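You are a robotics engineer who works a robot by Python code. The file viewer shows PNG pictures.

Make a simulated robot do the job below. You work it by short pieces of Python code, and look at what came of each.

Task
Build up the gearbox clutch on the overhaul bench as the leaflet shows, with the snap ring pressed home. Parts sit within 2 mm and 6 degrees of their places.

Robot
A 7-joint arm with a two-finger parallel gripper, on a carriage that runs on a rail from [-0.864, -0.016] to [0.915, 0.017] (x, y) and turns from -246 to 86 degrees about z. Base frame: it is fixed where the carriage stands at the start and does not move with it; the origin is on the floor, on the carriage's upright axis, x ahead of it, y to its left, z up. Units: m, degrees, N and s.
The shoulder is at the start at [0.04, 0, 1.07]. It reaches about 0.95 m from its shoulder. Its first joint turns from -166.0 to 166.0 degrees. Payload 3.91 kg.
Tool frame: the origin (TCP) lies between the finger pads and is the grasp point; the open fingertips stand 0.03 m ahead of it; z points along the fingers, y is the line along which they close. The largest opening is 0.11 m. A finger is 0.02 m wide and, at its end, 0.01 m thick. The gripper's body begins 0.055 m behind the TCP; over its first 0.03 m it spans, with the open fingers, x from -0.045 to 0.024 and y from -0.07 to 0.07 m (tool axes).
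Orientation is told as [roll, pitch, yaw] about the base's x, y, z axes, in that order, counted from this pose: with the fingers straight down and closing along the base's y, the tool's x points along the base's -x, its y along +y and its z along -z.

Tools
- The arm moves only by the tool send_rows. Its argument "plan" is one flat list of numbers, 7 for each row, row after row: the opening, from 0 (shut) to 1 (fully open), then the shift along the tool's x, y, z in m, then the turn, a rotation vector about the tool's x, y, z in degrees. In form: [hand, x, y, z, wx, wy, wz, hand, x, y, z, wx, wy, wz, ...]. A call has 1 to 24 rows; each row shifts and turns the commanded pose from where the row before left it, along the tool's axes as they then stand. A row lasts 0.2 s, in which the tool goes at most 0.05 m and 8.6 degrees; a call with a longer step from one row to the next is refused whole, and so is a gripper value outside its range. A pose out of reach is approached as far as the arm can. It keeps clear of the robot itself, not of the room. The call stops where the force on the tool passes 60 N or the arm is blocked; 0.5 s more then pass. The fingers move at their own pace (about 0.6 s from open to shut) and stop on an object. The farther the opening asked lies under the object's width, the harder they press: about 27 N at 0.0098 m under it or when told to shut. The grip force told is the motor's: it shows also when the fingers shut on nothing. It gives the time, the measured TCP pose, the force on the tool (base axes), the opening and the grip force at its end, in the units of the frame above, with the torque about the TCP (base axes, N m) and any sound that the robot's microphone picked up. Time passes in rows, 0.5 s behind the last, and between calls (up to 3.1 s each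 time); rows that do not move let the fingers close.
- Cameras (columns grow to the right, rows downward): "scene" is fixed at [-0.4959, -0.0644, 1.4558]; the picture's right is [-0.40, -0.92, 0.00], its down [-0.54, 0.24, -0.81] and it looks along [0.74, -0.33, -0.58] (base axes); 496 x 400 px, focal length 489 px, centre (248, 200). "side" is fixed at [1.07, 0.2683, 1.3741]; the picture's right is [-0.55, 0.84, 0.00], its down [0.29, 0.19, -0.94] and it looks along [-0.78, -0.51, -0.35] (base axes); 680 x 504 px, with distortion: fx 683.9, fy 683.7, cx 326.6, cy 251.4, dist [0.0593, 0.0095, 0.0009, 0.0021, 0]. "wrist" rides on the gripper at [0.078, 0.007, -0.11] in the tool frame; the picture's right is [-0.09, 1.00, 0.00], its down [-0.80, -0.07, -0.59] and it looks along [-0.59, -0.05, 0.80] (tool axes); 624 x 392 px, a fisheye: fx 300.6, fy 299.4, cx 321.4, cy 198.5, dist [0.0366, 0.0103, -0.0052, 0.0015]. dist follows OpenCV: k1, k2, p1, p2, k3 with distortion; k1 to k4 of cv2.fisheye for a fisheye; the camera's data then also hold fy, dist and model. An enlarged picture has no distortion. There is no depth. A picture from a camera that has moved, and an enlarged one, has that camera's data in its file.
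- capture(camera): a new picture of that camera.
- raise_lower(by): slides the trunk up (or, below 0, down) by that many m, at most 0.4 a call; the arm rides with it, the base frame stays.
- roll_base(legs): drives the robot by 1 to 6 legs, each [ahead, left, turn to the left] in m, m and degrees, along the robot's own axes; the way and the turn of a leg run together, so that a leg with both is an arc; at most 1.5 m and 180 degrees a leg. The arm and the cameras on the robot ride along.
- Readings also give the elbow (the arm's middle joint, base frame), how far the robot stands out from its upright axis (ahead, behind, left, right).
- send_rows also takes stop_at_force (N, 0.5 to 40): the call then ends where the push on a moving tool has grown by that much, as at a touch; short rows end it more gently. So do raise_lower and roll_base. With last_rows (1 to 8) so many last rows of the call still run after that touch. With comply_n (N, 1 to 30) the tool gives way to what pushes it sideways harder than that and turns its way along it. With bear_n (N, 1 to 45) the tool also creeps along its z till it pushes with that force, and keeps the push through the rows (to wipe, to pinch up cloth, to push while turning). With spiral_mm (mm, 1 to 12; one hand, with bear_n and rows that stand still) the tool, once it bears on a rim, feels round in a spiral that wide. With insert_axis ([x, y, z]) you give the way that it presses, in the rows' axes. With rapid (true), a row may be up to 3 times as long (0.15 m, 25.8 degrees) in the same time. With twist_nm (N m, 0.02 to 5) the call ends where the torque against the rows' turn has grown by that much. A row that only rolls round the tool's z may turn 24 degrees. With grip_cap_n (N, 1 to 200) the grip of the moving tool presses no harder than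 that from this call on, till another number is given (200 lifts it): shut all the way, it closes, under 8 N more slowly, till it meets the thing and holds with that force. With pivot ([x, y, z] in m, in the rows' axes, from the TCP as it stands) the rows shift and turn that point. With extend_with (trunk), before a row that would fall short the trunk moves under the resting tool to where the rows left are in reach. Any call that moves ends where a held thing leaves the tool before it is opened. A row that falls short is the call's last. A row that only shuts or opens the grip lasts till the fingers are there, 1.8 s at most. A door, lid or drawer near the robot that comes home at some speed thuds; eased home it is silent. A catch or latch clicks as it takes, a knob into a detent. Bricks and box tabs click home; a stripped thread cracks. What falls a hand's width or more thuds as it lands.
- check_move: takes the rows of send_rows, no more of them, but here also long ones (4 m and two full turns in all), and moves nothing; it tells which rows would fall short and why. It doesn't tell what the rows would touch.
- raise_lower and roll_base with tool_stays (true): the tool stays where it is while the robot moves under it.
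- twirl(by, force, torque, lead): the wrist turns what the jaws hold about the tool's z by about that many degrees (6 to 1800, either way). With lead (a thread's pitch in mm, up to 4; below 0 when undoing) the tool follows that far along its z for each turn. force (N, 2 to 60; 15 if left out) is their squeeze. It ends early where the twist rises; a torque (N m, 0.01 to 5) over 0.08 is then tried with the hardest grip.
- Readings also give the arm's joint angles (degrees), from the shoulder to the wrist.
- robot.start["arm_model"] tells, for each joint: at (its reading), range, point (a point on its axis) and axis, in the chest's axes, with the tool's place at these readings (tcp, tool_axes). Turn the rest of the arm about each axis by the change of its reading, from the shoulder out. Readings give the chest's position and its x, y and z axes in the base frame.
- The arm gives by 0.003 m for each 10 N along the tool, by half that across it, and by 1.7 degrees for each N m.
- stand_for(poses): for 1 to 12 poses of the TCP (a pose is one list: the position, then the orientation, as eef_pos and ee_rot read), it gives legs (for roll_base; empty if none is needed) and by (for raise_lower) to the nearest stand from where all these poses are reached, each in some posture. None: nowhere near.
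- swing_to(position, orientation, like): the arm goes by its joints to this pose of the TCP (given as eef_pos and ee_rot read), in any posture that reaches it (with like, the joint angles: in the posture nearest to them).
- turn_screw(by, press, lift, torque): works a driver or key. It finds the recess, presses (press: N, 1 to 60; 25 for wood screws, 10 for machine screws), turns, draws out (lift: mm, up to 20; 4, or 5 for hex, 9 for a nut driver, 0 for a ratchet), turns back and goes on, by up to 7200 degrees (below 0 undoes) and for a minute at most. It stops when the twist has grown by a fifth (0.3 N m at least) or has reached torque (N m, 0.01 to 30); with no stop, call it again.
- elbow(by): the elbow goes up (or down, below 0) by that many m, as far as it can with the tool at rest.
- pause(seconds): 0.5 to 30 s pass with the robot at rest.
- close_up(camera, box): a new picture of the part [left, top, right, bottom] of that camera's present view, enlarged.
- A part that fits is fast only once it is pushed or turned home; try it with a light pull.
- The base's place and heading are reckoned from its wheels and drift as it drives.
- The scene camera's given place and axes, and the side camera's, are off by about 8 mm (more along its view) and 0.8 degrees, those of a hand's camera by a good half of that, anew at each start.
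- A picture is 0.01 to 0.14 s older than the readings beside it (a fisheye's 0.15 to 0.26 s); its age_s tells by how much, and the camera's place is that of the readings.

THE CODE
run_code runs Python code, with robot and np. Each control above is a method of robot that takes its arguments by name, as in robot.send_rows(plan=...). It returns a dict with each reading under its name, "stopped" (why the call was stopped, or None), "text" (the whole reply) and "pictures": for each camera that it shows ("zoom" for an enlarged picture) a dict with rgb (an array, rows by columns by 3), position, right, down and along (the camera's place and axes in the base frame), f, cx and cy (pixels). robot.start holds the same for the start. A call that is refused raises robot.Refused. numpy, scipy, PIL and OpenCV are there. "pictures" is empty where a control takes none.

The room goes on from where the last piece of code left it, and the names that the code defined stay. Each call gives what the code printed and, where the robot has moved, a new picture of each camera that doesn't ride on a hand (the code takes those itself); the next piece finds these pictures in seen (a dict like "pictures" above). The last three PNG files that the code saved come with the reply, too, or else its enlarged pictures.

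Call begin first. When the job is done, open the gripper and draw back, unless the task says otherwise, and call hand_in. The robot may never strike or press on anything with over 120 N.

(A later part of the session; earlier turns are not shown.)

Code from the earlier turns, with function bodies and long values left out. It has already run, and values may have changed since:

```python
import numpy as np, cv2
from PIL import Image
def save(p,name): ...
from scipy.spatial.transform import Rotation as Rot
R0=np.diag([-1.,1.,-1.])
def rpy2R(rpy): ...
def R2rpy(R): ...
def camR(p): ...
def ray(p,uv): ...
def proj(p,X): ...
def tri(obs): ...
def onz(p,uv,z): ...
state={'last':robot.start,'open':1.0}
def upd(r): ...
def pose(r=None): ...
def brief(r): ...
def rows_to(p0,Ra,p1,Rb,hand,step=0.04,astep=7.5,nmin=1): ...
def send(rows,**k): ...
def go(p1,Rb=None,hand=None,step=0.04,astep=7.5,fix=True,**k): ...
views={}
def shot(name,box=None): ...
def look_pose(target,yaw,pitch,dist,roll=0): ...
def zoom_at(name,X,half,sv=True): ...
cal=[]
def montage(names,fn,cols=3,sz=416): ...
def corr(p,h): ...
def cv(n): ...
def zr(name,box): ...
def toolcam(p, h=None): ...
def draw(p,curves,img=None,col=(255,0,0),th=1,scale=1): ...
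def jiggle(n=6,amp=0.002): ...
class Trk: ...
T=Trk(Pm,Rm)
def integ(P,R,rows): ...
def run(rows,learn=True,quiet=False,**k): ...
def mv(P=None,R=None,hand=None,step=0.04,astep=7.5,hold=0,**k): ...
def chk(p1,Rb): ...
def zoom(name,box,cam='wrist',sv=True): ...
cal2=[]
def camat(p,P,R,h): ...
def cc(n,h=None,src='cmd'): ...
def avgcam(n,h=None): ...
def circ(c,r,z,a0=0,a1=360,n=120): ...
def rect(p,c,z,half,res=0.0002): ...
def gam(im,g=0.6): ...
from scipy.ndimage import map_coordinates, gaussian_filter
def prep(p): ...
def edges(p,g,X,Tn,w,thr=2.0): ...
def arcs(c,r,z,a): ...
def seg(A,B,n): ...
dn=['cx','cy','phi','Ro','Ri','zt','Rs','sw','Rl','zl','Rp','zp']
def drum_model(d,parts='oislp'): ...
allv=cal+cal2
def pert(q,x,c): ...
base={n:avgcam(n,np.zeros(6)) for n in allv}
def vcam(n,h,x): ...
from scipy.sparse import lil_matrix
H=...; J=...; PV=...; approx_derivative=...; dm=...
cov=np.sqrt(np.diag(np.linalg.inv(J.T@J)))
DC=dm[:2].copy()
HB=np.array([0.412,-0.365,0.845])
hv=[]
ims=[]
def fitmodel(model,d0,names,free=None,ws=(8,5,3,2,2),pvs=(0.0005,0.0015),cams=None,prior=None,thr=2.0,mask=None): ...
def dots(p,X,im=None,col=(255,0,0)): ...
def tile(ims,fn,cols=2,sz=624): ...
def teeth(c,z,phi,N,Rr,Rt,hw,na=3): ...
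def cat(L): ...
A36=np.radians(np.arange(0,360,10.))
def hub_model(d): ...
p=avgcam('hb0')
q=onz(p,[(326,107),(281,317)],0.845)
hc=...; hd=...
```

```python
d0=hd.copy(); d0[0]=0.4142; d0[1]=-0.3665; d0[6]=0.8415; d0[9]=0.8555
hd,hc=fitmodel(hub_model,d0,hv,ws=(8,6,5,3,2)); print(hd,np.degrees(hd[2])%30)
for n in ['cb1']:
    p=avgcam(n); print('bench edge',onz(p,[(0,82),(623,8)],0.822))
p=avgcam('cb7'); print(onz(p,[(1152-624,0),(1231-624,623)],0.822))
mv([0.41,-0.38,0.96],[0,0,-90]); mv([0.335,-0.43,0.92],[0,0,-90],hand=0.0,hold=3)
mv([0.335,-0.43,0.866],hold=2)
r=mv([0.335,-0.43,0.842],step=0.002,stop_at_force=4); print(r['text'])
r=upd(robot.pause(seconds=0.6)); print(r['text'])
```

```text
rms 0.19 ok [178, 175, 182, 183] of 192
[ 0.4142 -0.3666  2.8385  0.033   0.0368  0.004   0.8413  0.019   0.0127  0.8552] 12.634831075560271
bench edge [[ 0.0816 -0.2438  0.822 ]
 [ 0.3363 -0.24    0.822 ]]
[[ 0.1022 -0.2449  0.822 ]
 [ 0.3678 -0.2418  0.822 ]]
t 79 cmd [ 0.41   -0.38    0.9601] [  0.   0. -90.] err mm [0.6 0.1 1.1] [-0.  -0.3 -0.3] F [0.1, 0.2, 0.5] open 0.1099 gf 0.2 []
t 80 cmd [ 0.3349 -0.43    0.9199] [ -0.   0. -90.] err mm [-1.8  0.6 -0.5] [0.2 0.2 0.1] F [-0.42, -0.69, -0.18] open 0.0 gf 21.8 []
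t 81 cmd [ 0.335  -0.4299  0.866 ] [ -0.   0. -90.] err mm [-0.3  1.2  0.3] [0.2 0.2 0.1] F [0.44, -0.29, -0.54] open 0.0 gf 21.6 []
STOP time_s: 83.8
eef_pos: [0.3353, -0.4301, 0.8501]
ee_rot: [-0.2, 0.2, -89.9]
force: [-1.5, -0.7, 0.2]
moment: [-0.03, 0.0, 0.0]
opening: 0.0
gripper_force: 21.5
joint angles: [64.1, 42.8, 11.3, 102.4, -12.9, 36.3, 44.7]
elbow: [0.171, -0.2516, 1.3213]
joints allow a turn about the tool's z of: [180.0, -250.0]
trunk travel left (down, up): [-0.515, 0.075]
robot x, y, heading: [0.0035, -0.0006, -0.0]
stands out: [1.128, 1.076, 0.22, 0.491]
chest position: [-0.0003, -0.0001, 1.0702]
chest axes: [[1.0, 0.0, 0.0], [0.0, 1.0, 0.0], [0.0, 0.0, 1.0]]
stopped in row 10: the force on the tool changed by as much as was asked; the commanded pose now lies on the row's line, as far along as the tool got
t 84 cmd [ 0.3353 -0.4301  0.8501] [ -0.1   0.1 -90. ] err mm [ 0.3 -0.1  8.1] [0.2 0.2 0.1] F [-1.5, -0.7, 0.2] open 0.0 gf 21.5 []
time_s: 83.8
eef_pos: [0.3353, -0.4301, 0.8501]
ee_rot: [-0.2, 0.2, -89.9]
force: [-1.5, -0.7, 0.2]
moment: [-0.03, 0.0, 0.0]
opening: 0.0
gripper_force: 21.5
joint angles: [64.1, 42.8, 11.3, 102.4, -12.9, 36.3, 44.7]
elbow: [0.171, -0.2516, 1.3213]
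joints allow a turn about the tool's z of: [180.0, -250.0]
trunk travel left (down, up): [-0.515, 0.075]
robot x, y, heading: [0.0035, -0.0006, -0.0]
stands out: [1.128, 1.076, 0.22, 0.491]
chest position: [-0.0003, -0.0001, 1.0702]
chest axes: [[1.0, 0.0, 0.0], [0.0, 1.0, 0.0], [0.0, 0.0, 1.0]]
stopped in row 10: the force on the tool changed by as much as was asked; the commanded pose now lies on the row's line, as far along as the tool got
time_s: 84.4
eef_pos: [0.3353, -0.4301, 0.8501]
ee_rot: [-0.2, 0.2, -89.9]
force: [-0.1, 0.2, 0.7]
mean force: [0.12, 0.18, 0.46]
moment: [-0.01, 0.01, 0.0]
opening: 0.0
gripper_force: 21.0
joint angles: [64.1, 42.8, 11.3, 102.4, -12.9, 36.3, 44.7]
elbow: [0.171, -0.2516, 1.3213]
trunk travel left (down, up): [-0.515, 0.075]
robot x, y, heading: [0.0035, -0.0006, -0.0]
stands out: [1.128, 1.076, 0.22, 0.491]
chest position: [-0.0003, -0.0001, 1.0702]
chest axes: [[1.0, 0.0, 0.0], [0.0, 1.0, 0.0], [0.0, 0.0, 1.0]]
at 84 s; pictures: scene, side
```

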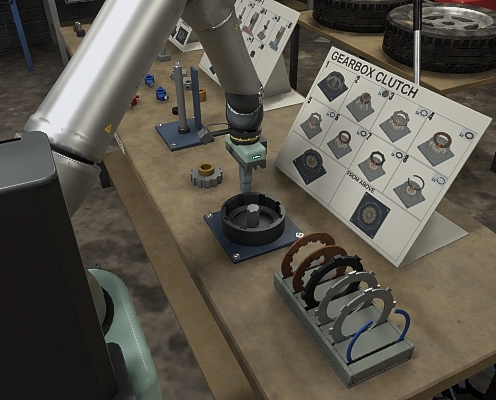

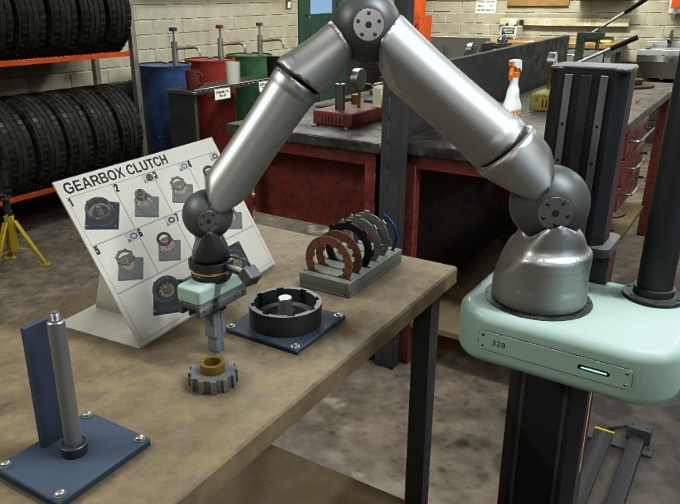

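```python
ZB=0.820
mv([0.335,-0.42,1.0],hand=1.0)
L1=np.array([0.095,-0.585,0.885])
P,R=look_pose(L1,-90,-25,0.26); print(P,chk(P,R))
mv([0.2,-0.40,1.03],R); mv(P,R,hold=2)
p=shot('w1'); print(proj(p,L1)); z=zoom_at('lf',L1,55)
```

```text
t 86 cmd [ 0.3343 -0.4193  0.9996] [ -0.   0. -90.] err mm [-1.3  1.3 -0.8] [-0.2 -0.2 -0.1] F [0.1, -0.2, -0.1] open 0.1098 gf 0.1 []
[ 0.0958 -0.52    1.0036] every row is in reach
t 87 cmd [ 0.2003 -0.3994  1.0301] [ -0. -25. -90.] err mm [0.8 1.7 0.2] [-0.1 -0.1  0.2] F [0.4, -0.1, 0.2] open 0.1098 gf 0.0 []
t 88 cmd [ 0.0953 -0.5194  1.004 ] [ -0. -25. -90.] err mm [-1.8  1.9  1.3] [0.1 0.1 0.2] F [-0.2, -0.55, 0.01] open 0.1098 gf 0.1 []
[[321.6299 110.6533]]
at 88 s; pictures: scene, side, w1.png, lf.png
```

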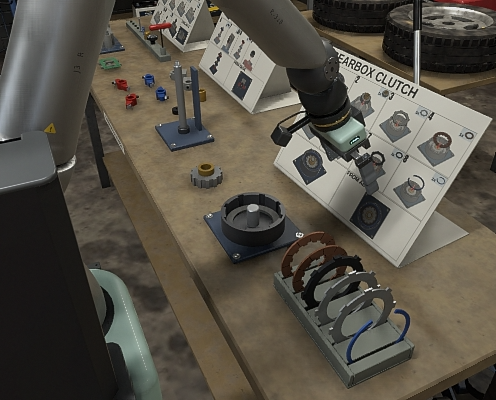

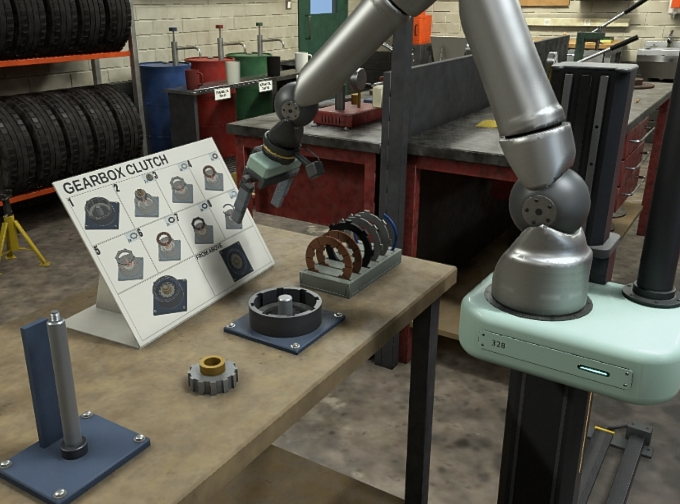

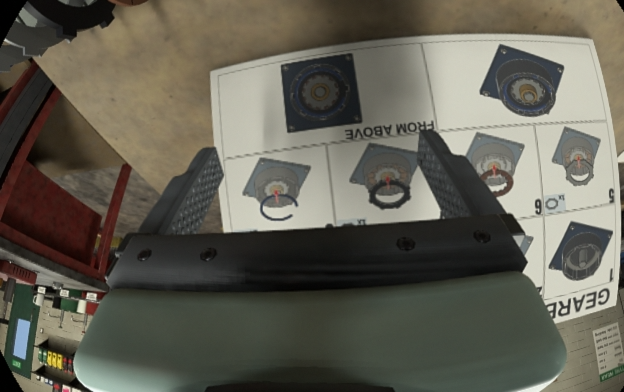

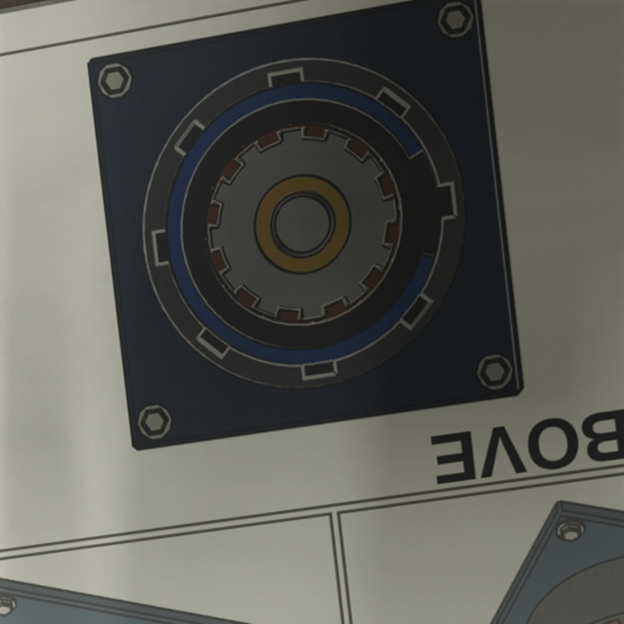

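```python
src=np.float32([(114,80),(455,19),(495,372),(154,421)]); dst=np.float32([(800,800),(100,800),(100,100),(800,100)])
M=cv2.getPerspectiveTransform(src,dst); im=gam(cv2.warpPerspective(np.asarray(views['lf']['rgb']).astype(np.uint8),M,(900,900),flags=cv2.INTER_CUBIC),0.5).copy()
for a in range(0,360,30): cv2.line(im,(450,450),(int(450+380*np.cos(np.radians(a))),int(450+380*np.sin(np.radians(a)))),(255,255,0),1)
Image.fromarray(im).save('a.png')
mv([0.2,-0.40,1.05]); mv([0.4142,-0.3666,0.96],[0,0,0]); 
```

```text
t 90 cmd [ 0.2002 -0.4007  1.05  ] [ -0. -25. -90.] err mm [ 1.1 -3.1  0. ] [0.  0.1 0.2] F [-0.2, -0.2, 0.6] open 0.1098 gf 0.2 []
t 93 cmd [ 0.4144 -0.3666  0.9603] [ 0. -0. -0.] err mm [ 1.2 -0.1  0.9] [ 0.2 -0.2  0.1] F [0.6, -0.2, 0.0] open 0.1098 gf 0.2 []
at 93 s; pictures: scene, side, a.png
```

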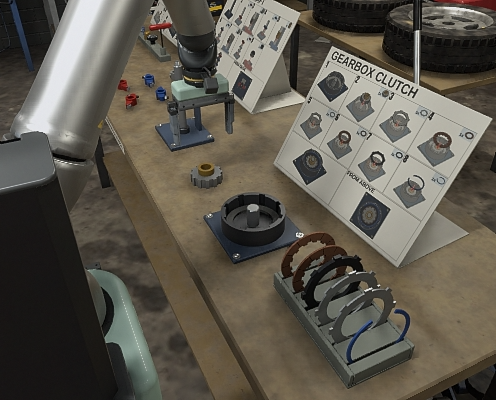

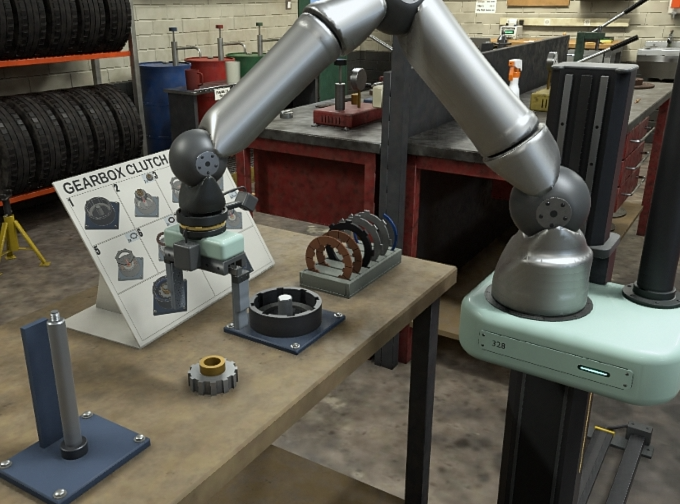

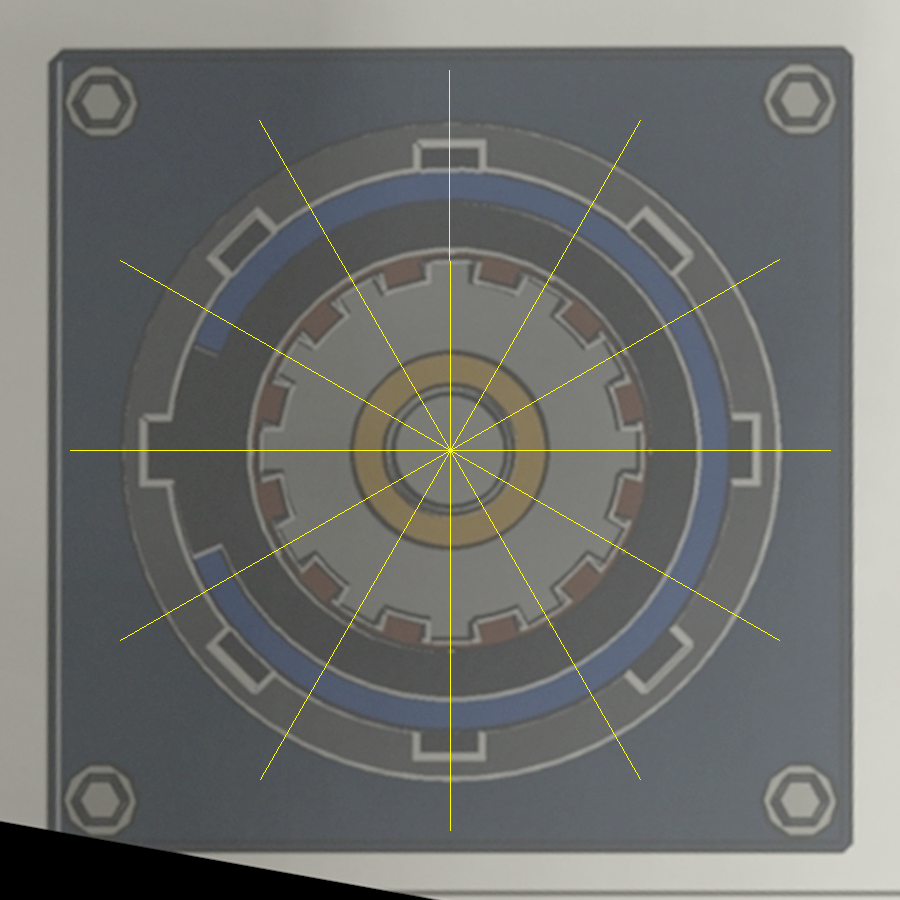

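```python
mv([0.4142,-0.3666,0.91],[0,0,11.6],hand=0.55,hold=2)
mv([0.4142,-0.3666,0.8735],step=0.01,hold=2)
p=shot('w1'); z=zoom('g0',[230,60,410,240])
q=toolcam(z,H)
def hub_tool(d):
    X,Tn=hub_model(np.r_[d[0],d[1],d[2],0.033,0.0368,0.004,0,0.019,0.0127,0.0139]); 
    return X*[1,1,-1]+[0,0,d[3]],Tn*[1,1,-1]
tile([dots(avgcam('g0'),hub_model(hd)[0])],'g0.png',1)
```

```text
t 94 cmd [ 0.4143 -0.3664  0.9099] [ 0.   0.  11.6] err mm [ 1.1  1.  -0.4] [ 0.3  0.2 -0. ] F [0.22, -0.3, -0.48] open 0.0602 gf 0.1 []
t 95 cmd [ 0.4142 -0.3666  0.8735] [ 0.1  0.  11.6] err mm [ 0.1 -0.  -0.2] [ 0.2  0.1 -0.1] F [0.09, -0.51, -0.35] open 0.0602 gf 0.0 []
at 95 s; pictures: scene, side, w1.png, g0.png
```

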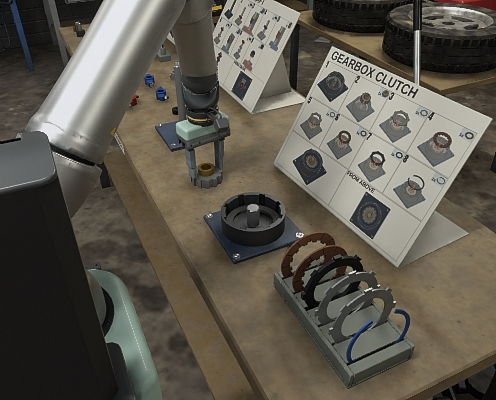

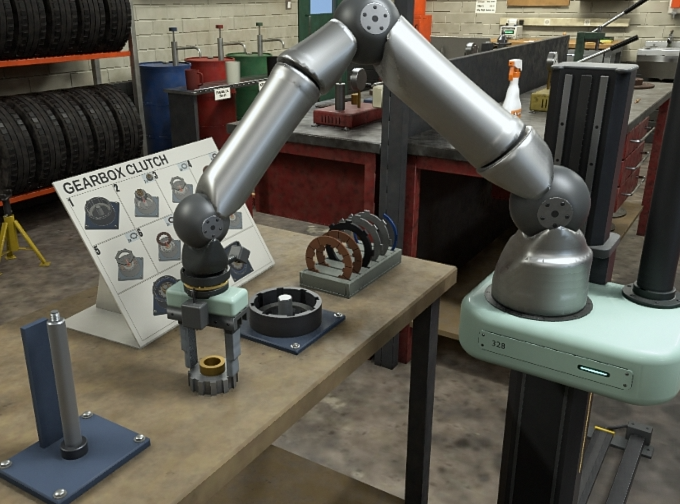

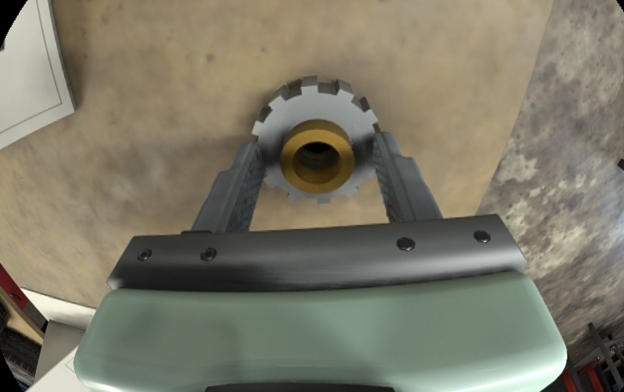

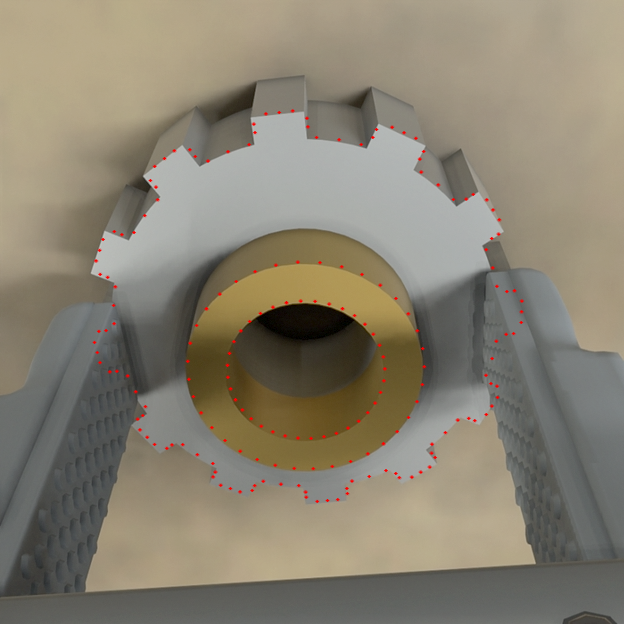

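```python
mv(hand=0.0,hold=3)
mv(T.P+[0,0,0.02],step=0.01); mv([0.4142,-0.3666,0.96])
mv([DC[0],DC[1],0.96],[0,0,0]); r=mv([DC[0],DC[1],0.938],step=0.01,hold=2)
p=shot('w1'); z=zoom('g1',[200,5,440,245],sv=False)
def in_tool(model,name,d0,free,**k):
    # fit a model given in the tool frame
    views[name+'_t']=dict(views[name]); views[name+'_t']['tcp']=(np.zeros(3),np.eye(3))
    return fitmodel(model,d0,[name+'_t'],free=free,cams=[toolcam(views[name],H)],pvs=(1e-6,1e-6),**k)
def posed(X,Tn,d):
    # d = x,y,z (tool), rx,ry,rz ; model z-up is tool -z
    M=Rot.from_rotvec(d[3:6]).as_matrix()@R0
    return X@M.T+d[:3],Tn@M.T
HX=hub_model([0,0,0,0.033,0.0368,0.004,0,0.019,0.0127,0.0139])
ht,c=in_tool(lambda d:posed(*HX,d),'g1',[0,0,0.032,0,0,0],range(6),ws=(6,4,3,2))
print(ht[:3],np.degrees(ht[3:]))
im=dots(c[0],posed(*HX,ht)[0]); im=dots(avgcam('g1'),drum_model(dm,'ois')[0],im,(0,255,0)); tile([im],'a.png',1,800)
```

```text
t 96 cmd [ 0.4142 -0.3666  0.8734] [ 0.1  0.  11.6] err mm [ 0.2  0.1 -0.2] [ 0.1  0.1 -0.1] F [0.27, 0.5, 0.22] open 0.0379 gf 26.9 []
t 97 cmd [ 0.4145 -0.3666  0.8934] [ 0.1  0.  11.6] err mm [ 2.4 -0.5 -0.2] [ 0.2  0.1 -0.1] F [0.3, -0.7, -6.8] open 0.0379 gf 26.7 []
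t 98 cmd [ 0.4142 -0.3667  0.96  ] [ 0.1  0.  11.6] err mm [ 0.2 -0.9  0.5] [ 0.2  0.1 -0.1] F [0.3, -0.2, -6.0] open 0.0379 gf 27.2 []
STOP time_s: 99.2
eef_pos: [0.3227, -0.3756, 0.9619]
ee_rot: [0.0, -0.1, 6.6]
force: [-0.3, 0.2, 0.4]
moment: [-0.01, -0.05, 0.02]
opening: 0.0
gripper_force: 21.1
joint angles: [79.1, 28.1, 32.1, 111.3, -20.2, 46.3, -42.4]
elbow: [0.1003, -0.1984, 1.3919]
joints allow a turn about the tool's z of: [280.0, -160.0]
trunk travel left (down, up): [-0.515, 0.075]
robot x, y, heading: [0.0036, -0.0006, -0.0]
stands out: [1.127, 1.077, 0.22, 0.434]
chest position: [-0.0007, -0.0009, 1.0697]
chest axes: [[1.0, 0.0, 0.0012], [0.0, 1.0, -0.0003], [-0.0012, 0.0003, 1.0]]
heard: thud
stopped in row 4: the held thing left the tool; the commanded pose is now the measured one
t 99 cmd [ 0.3227 -0.3756  0.9619] [ 0.  -0.1  6.6] err mm [119.9  11.    1.9] [ 0.  -0.1  6.6] F [-0.3, 0.2, 0.4] open 0.0 gf 21.1 ['heard: thud']
t 102 cmd [ 0.202  -0.3867  0.9384] [ 0.  -0.1  6.6] err mm [-1.5 -0.3  0.8] [0.1 0.  0. ] F [-0.42, 0.12, -0.43] open 0.0 gf 21.5 []
rms 0.08 ok [13] of 192
[-0.0011  0.0002  0.0358] [ 0.0962 -3.4808  3.0266]
at 102 s; pictures: scene, side, w1.png, a.png
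```

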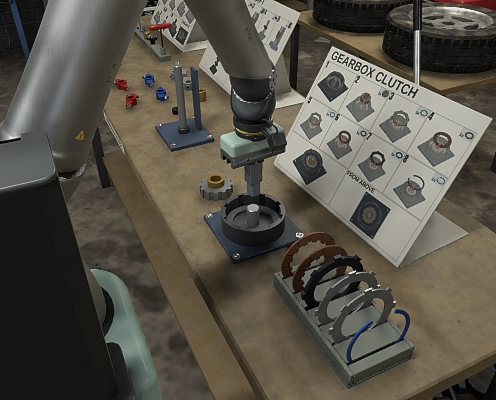

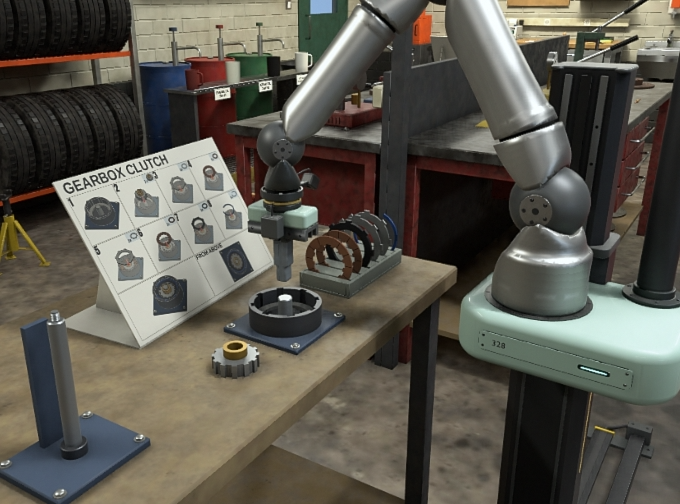

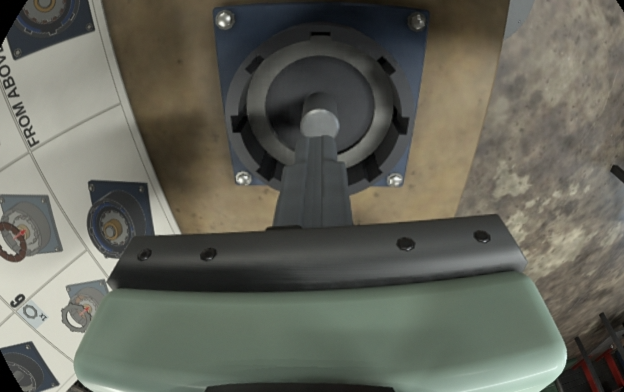

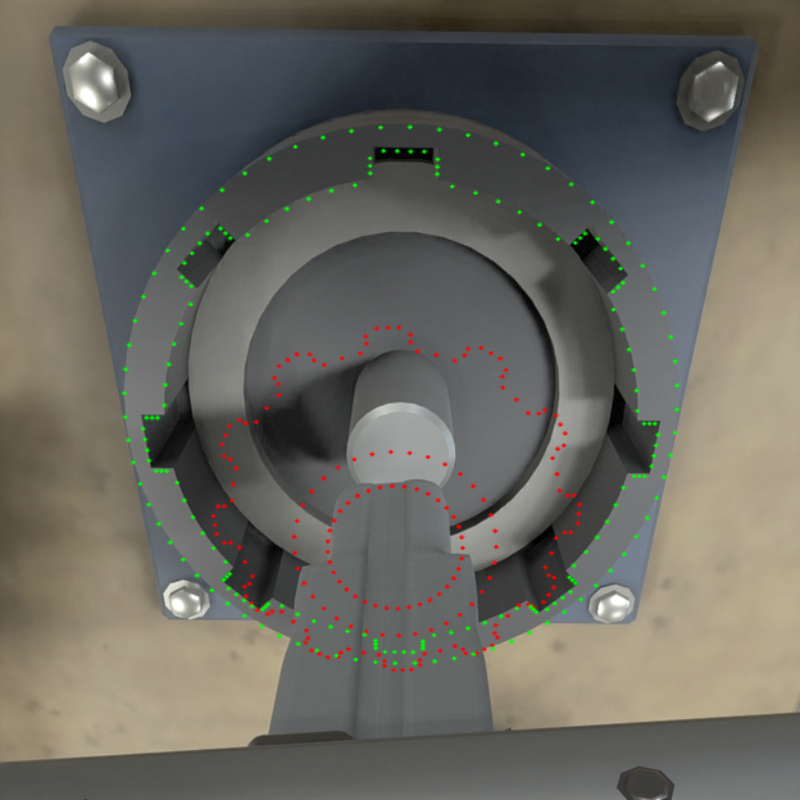

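```python
class Halt(Exception): pass
_run=run
def run(rows,ok_stop=False,**k):
    r=_run(rows,**k)
    if r['stopped'] and not (ok_stop or 'stop_at_force' in k or 'bear_n' in k or 'twist_nm' in k) : raise Halt(r['stopped'])
    if r['stopped'] and 'left the tool' in str(r['stopped']): raise Halt(r['stopped'])
    return r
def smooth(P=None,R=None,hand=None,v=0.015,w=4.0,hold=0,ramp=4,**k):
    P=T.P.copy() if P is None else np.array(P,float); R=T.R.copy() if R is None else (rpy2R(R) if np.shape(R)==(3,) else R)
    h=state['open'] if hand is None else hand
    rv=Rot.from_matrix(T.R.T@R).as_rotvec(); d=P-T.P
    tot=max(np.linalg.norm(d)/v,np.degrees(np.linalg.norm(rv))/w,1e-6)
    nseg=int(np.ceil(tot/(22-ramp))); r=None; Ps,Rs=T.P.copy(),T.R.copy()
    for sgi in range(nseg):
        f=(sgi+1)/nseg; P1=Ps+d*f; R1=Rs@Rot.from_rotvec(rv*f).as_matrix()
        rv1=Rot.from_matrix(T.R.T@R1).as_rotvec(); d1=P1-T.P; n=1
        while True:
            wts=np.minimum(1,np.minimum(np.arange(1,n+1),np.arange(n,0,-1))/ramp)
            if wts.sum()>=tot/nseg or n>=22: break
            n+=1
        wts/=wts.sum(); rows=[]; Rc=T.R.copy()
        for wi in wts: rows.append([h,*(Rc.T@(d1*wi)),*np.degrees(rv1*wi)]); Rc=Rc@Rot.from_rotvec(rv1*wi).as_matrix()
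        last=sgi==nseg-1
        r=run(rows+([[h,0,0,0,0,0,0]]*min(hold,2) if last else []),quiet=not last,**k)
        if r['stopped']: break
    return r
X,e=tri([(seen['scene'],(215,179)),(seen['side'],(235,346))]); print(X,e)
HB=np.array([X[0]+0.002,X[1]-0.005,0.845])
mv([DC[0],DC[1],0.98],hand=1.0)
hv=[]
for i,(yaw,pitch,dist,roll) in enumerate([(0,20,0.22,0),(-90,15,0.22,0),(-45,-5,0.25,0)]):
    P,R=look_pose(HB,yaw,pitch,dist,roll); r=mv(P,R,hold=2)
    zoom_at('hc%d'%i,HB,75,sv=False); hv.append('hc%d'%i)
tile([gam(views[n]['rgb'],0.8) for n in hv],'a.png',2)
```

```text
[ 0.3586 -0.3625  0.8658] [0.0035, 0.0035]
t 103 cmd [ 0.2032 -0.3871  0.9804] [ 0.  -0.   6.7] err mm [ 1.3 -1.5  1.1] [-0.1 -0.1  0.1] F [0.0, 0.4, 0.4] open 0.1099 gf 0.0 []
t 105 cmd [ 0.3983 -0.367   0.9351] [ 0.1 20.   0.2] err mm [0.3 2.6 0.9] [0.2 0.  0.2] F [0.21, -0.3, 0.13] open 0.1099 gf 0.0 []
t 108 cmd [ 0.3603 -0.3974  0.9376] [ -0.   15.  -90.1] err mm [ 0.6 -1.  -0.5] [ 0.1  0.2 -0.3] F [-0.02, 0.26, 0.3] open 0.1099 gf 0.1 []
t 110 cmd [ 0.3494 -0.3556  0.9696] [ -0.  -5. -45.] err mm [-0.  -0.2 -0.2] [-0.1 -0.1  0.1] F [0.46, -0.01, 0.09] open 0.1099 gf 0.1 []
at 110 s; pictures: scene, side, a.png
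```

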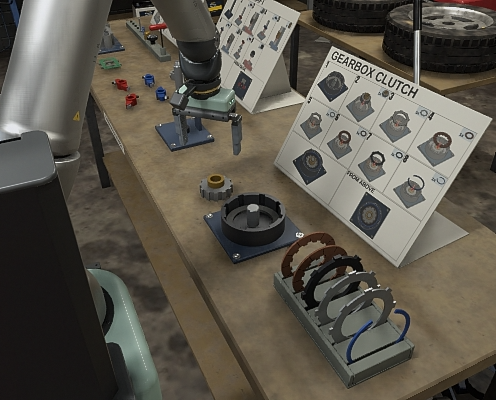

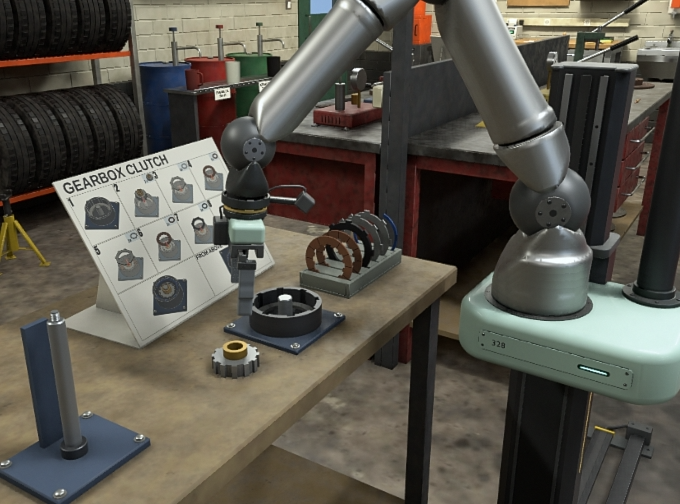

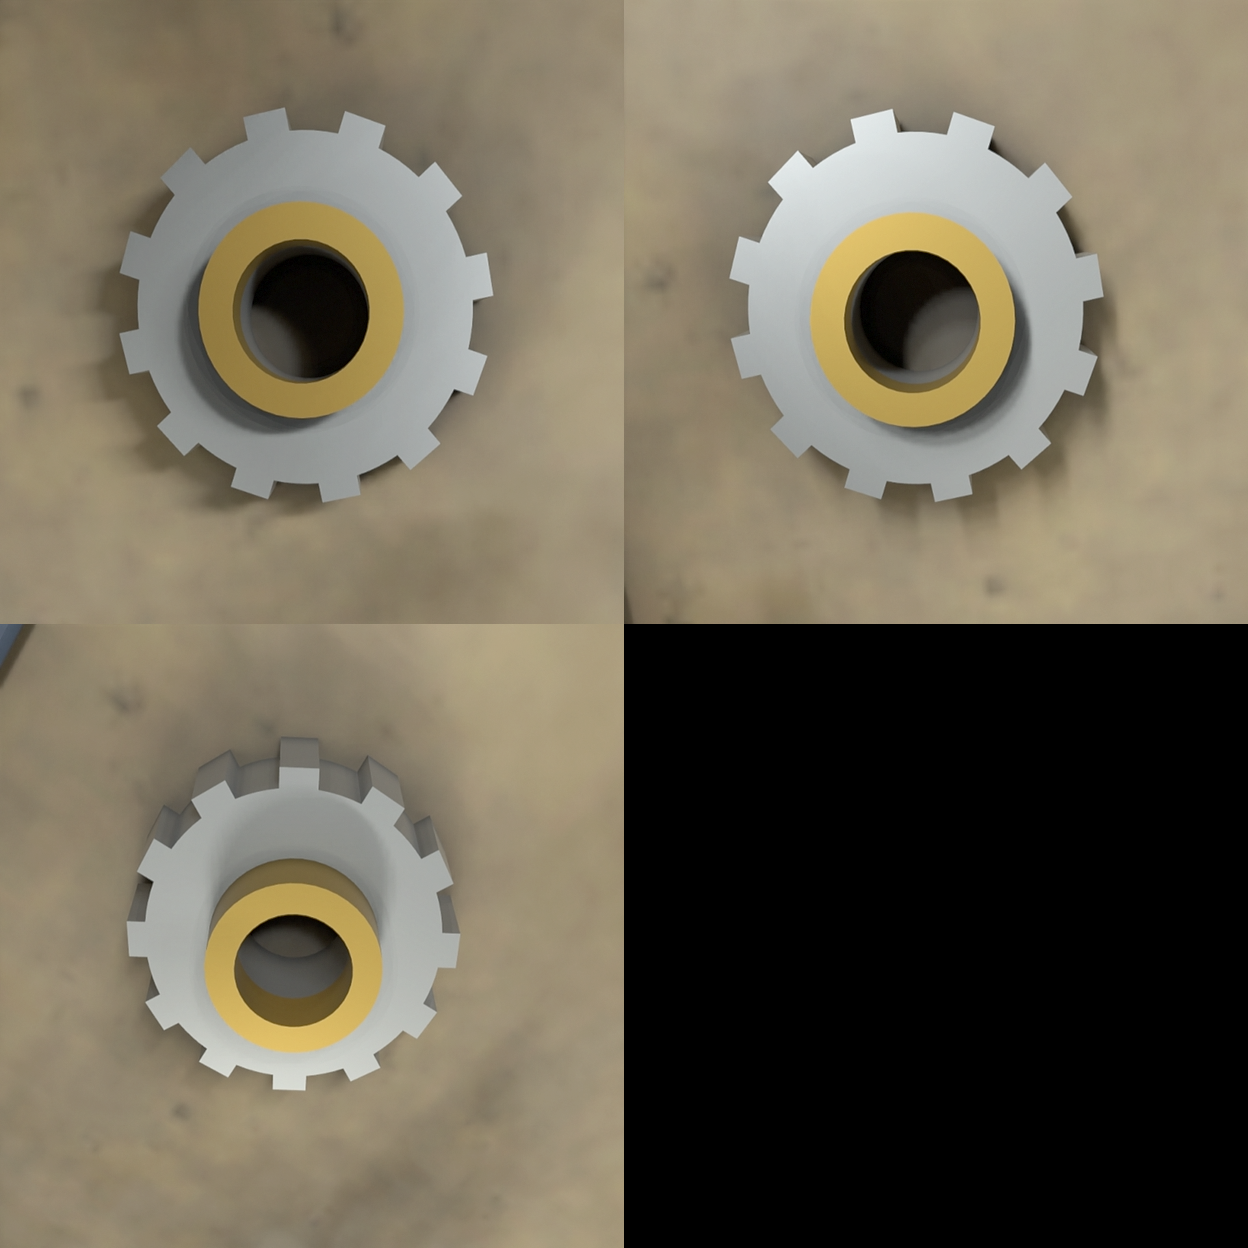

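```python
p=avgcam('hc0'); q=onz(p,[(365,118),(305,307)],0.8413); d0=hd.copy(); d0[:2]=q[1][:2]; d0[2]=np.arctan2(*(q[0]-q[1])[[1,0]])
hd2,hc=fitmodel(hub_model,d0,hv,free=[0,1,2],ws=(10,8,5,3,2)); ph=np.degrees(hd2[2])%30; print(hd2,ph)
# floor height
fl,_=fitmodel(lambda d:arcs(DC,0.0408,d[0],np.radians(np.arange(130,230,5.))),[0.835],['cb5'],cams=[vcam('cb5',H,PV[allv.index('cb5')])],pvs=(1e-6,1e-6),ws=(4,3,2)); print('floor',fl)
yaw=ph if ph<15 else ph-30
mv([hd2[0],hd2[1],0.91],[0,0,yaw],hand=0.85,hold=2)
mv([hd2[0],hd2[1],0.858],step=0.01,hold=2)
mv(hand=0.0,hold=3)
z=zoom('g0',[210,60,430,245],sv=False)
mv(T.P+[0,0,0.006],step=0.002,hold=2)
z=zoom('g1',[210,60,430,245],sv=False)
r=upd(robot.pause(seconds=5)); print(r['mean force'],r['opening'])
z=zoom('g2',[210,60,430,245],sv=False)
for n in ['g0','g1','g2']:
    ht,c=in_tool(lambda d:posed(*HX,d),n,[0,0,0.0167,0,0,0],range(6),ws=(6,4,3,2)); print(ht[:3]*1000,np.degrees(ht[3:]))
tile([dots(c[0],posed(*HX,ht)[0])],'a.png',1,700)
```

```text
rms 0.22 ok [175, 185, 172] of 192
[ 0.3595 -0.3682  2.748   0.033   0.0368  0.004   0.8413  0.019   0.0127  0.8552] 7.450503471350032
rms 0.18 ok [13] of 20
floor [0.8358]
t 112 cmd [ 0.3594 -0.368   0.9099] [0.1 0.  7.5] err mm [-0.9  0.6 -0.3] [0.4 0.3 0. ] F [-0.05, -0.36, -0.12] open 0.094 gf 0.0 []
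t 114 cmd [ 0.3595 -0.3682  0.8581] [0.1 0.  7.4] err mm [ 0.1 -0.1  0.5] [ 0.2  0.1 -0.3] F [0.18, -0.21, 0.0] open 0.094 gf 0.1 []
t 115 cmd [ 0.3595 -0.3682  0.8581] [0.1 0.  7.4] err mm [-0.  -0.1  0.3] [ 0.2  0.1 -0.2] F [0.17, -0.28, -0.19] open 0.0732 gf 27.1 []
t 117 cmd [ 0.3594 -0.3683  0.864 ] [0.1 0.1 7.4] err mm [-0.7 -1.2 -1.3] [ 0.2  0.1 -0.2] F [-0.19, 0.07, -6.61] open 0.0732 gf 26.9 []
[0.13, -0.12, -6.16] 0.0732
rms 0.17 ok [166] of 192
[ 0.6665  0.0509 14.6882] [0.2895 0.0987 0.0177]
rms 0.19 ok [171] of 192
[ 0.6594  0.0502 14.6905] [0.2883 0.1476 0.0205]
rms 0.20 ok [173] of 192
[ 0.6634  0.0509 14.6838] [0.2999 0.1512 0.0169]
at 122 s; pictures: scene, side, a.png
```

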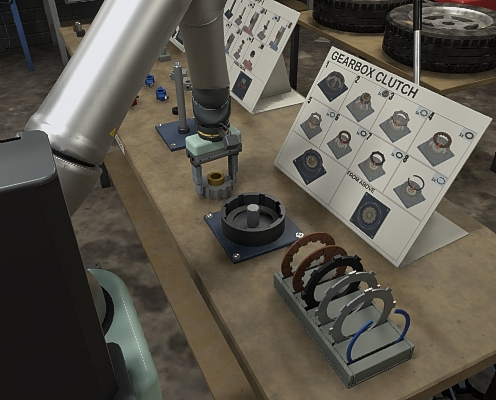

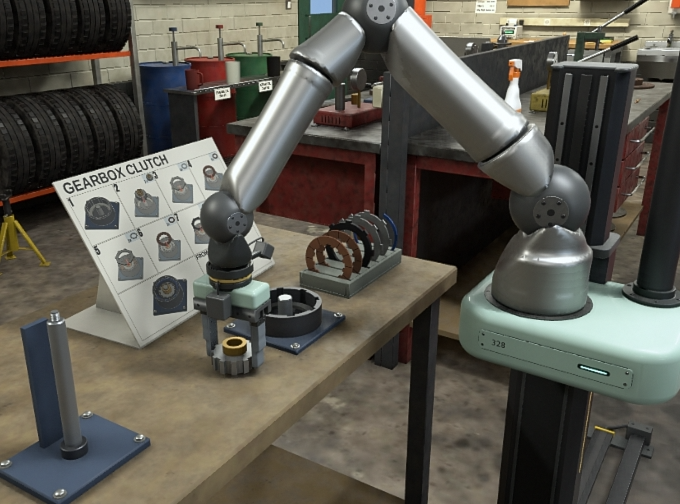

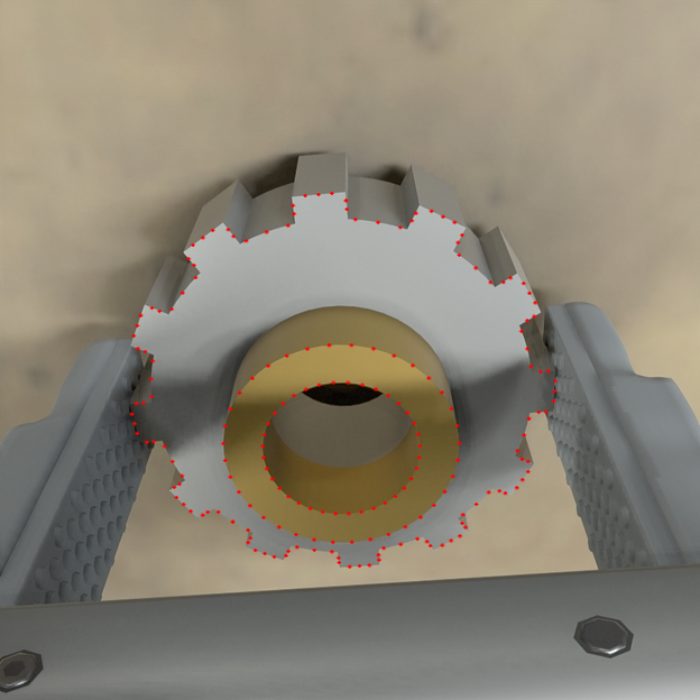

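```python
smooth([T.P[0],T.P[1],0.923],v=0.008)
smooth([DC[0],DC[1],0.923],[0,0,1.0],v=0.012,hold=2)
z=zoom('g1',[200,15,440,245],sv=False)
ht,c=in_tool(lambda d:posed(*HX,d),'g1',ht,range(6),ws=(6,4,3,2)); print(ht[:3]*1000,np.degrees(ht[3:]))
def drum_seen(name,parts='ois',mask=None,ws=(8,6,4,3,2)):
    # refine camera pose against the fixed drum; returns camera and true tool pose
    cam=avgcam(name); d,c=fitmodel(lambda d:drum_model(dm,parts),[0.0],[name],free=np.array([],int),cams=[cam],pvs=(0.0012,0.002),ws=ws,mask=mask)
    c=c[0]; t=toolcam(views[name],H); R=camR(c).T@camR(t); P=c['position']-R@t['position']; return c,P,R
def notcovered(name,polys):
    def m(i,X,e):
        mk=np.zeros(views[name]['rgb'].shape[:2],np.uint8)
        for pl in polys: cv2.fillConvexPoly(mk,cv2.convexHull(np.round(pl).astype(np.int32)),1)
        mk=cv2.dilate(mk,np.ones((9,9),np.uint8)); ii=np.clip(np.round(e).astype(int),0,[mk.shape[1]-1,mk.shape[0]-1]); return mk[ii[:,1],ii[:,0]]==0
    return m
def finger_polys(name,op):
    t=toolcam(views[name],H); o=[]
    for s in (-1,1):
        o.append(proj(t,[[x,s*(op/2+y),z] for x in (-0.011,0.011) for y in (-0.001,0.0115) for z in (0.0,0.031)]))
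        o.append(proj(t,[[x,s*(op/2+y),z] for x in (-0.011,0.011) for y in (-0.001,0.017) for z in (-0.05,0.003)]))
    o.append(proj(t,[[x,y,-0.055] for x in (-0.04,0.024) for y in (-0.06,0.06)]))
    return o
t=toolcam(views['g1'],H); hubpoly=proj(t,np.vstack([circ((0,0),0.038,0.015),circ((0,0),0.038,0.038)]))
c,P,R=drum_seen('g1',mask=notcovered('g1',finger_polys('g1',0.073)+[hubpoly])); print(P,R2rpy(R),'cmd',T.P,'drum in tool',R.T@(np.r_[DC,0.8757]-P)*1000)
tile([dots(c,drum_model(dm,'ois')[0])],'a.png',1,800)
```

```text
t 125 cmd [ 0.3595 -0.3683  0.9229] [0.1 0.1 7.4] err mm [ 0.8  0.1 -1.2] [ 0.3 -0.  -0.2] F [-0.5, 0.5, -6.2] open 0.0732 gf 26.8 []
t 128 cmd [ 0.2027 -0.3867  0.9229] [ 0. -0.  1.] err mm [-0.7 -0.9 -0.9] [ 0.  -0.   0.1] F [-0.06, -0.2, -6.45] open 0.0732 gf 27.2 []
rms 0.21 ok [172] of 192
[ 0.6828  0.0398 14.6772] [0.3137 0.1304 0.0207]
rms 0.14 ok [81] of 200
[ 0.2017 -0.3875  0.9221] [ 0.0529 -0.0233  1.0648] cmd [ 0.2027 -0.3867  0.9229] drum in tool [-1.0715  0.8253 46.4248]
at 129 s; pictures: scene, side, a.png
```

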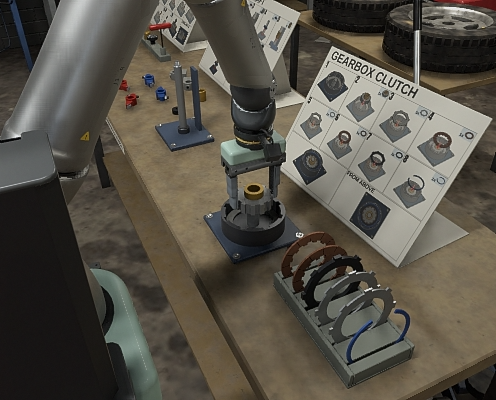

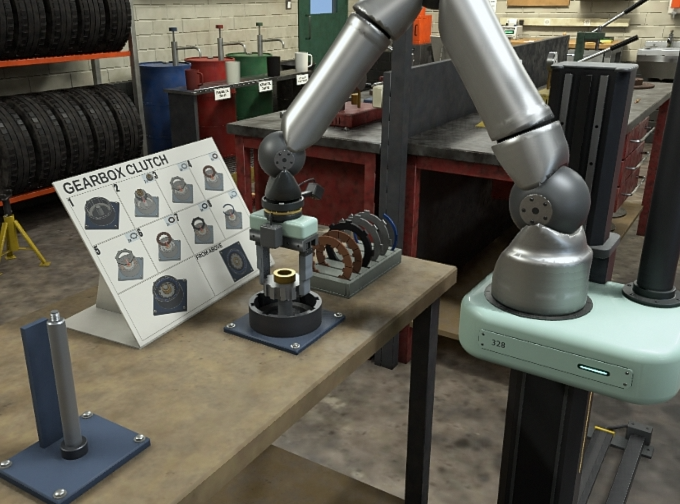

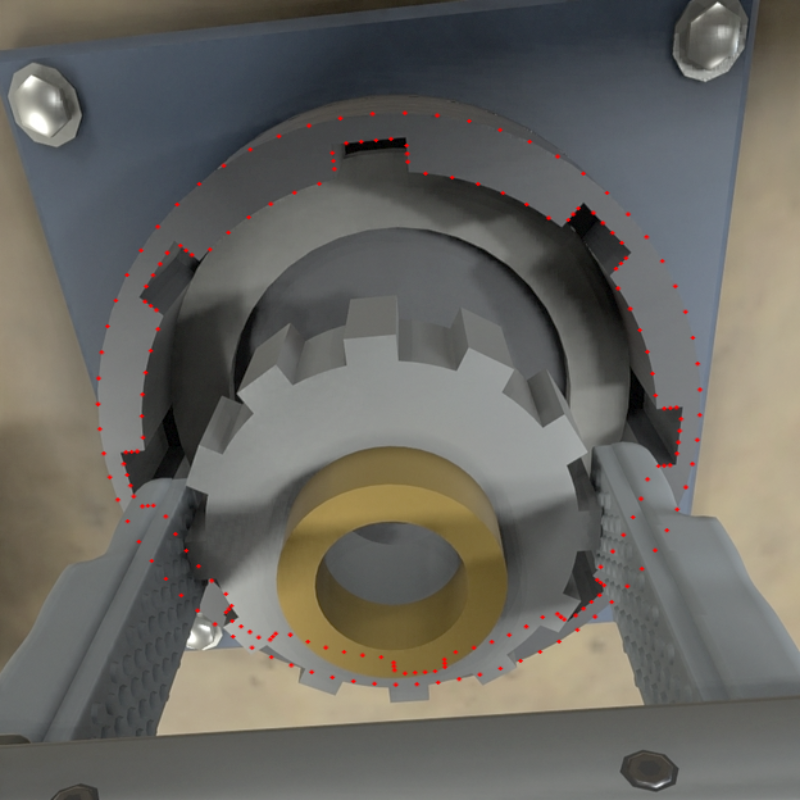

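```python
mv(T.P+[0.0013,0.0008,-0.004],step=0.002,hold=1)
r=mv([T.P[0],T.P[1],0.900],step=0.0015,stop_at_force=5)
z=zoom('g1',[200,15,440,245],sv=False); tile([gam(z['rgb'],0.8)],'a.png',1,600)
```

```text
t 129 cmd [ 0.2039 -0.386   0.9189] [ 0. -0.  1.] err mm [-1.2 -0.3 -0.2] [-0.   0.   0.2] F [0.3, -0.2, -5.6] open 0.0732 gf 26.6 []
t 132 cmd [ 0.2039 -0.3859  0.9   ] [ 0. -0.  1.] err mm [0.1 0.2 0. ] [-0.   0.   0.1] F [-0.3, 0.2, -6.1] open 0.0732 gf 27.0 []
at 132 s; pictures: scene, side, a.png
```

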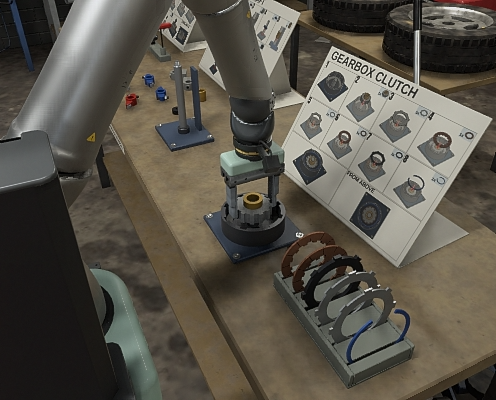

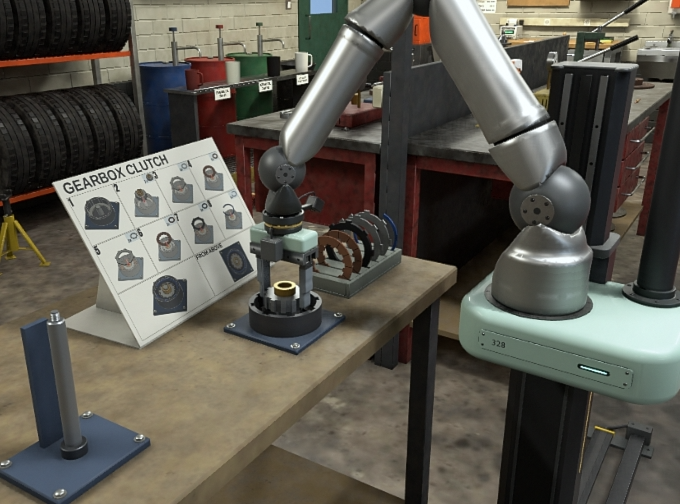

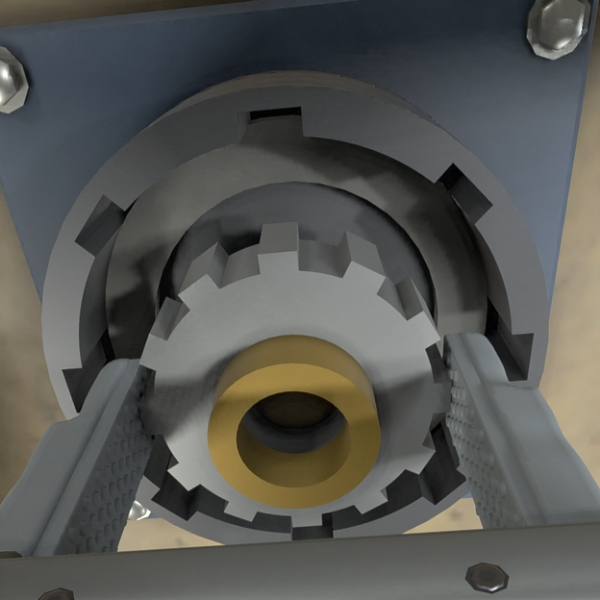

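```python
r=mv([T.P[0],T.P[1],0.870],step=0.0015,stop_at_force=5)
r=upd(robot.pause(seconds=0.8)); print(r['mean force'],r['eef_pos'])
z=zoom('g1',[190,15,450,245],sv=False); tile([gam(z['rgb'],0.8)],'a.png',1,700)
```

```text
STOP time_s: 137.2
eef_pos: [0.203, -0.3869, 0.8729]
ee_rot: [0.0, 0.0, 1.1]
force: [-0.8, -0.8, -5.8]
moment: [0.02, -0.03, 0.02]
opening: 0.0732
gripper_force: 26.9
joint angles: [88.9, 32.5, 25.6, 123.1, -27.6, 29.9, -43.7]
elbow: [0.0592, -0.2341, 1.376]
joints allow a turn about the tool's z of: [300.0, -160.0]
trunk travel left (down, up): [-0.516, 0.074]
robot x, y, heading: [0.0035, -0.0006, -0.0]
stands out: [1.128, 1.076, 0.22, 0.446]
chest position: [-0.0006, -0.0011, 1.071]
chest axes: [[1.0, 0.0, -0.0001], [0.0, 1.0, 0.0002], [0.0001, -0.0002, 1.0]]
stopped in row 21: the force on the tool changed by as much as was asked; the commanded pose now lies on the row's line, as far along as the tool got
t 137 cmd [ 0.203  -0.3869  0.8729] [ 0. -0.  1.] err mm [-0.9 -1.   2.9] [-0.   0.   0.1] F [-0.8, -0.8, -5.8] open 0.0732 gf 26.9 []
[0.55, -0.04, -5.78] [0.203, -0.3869, 0.8729]
at 138 s; pictures: scene, side, a.png
```

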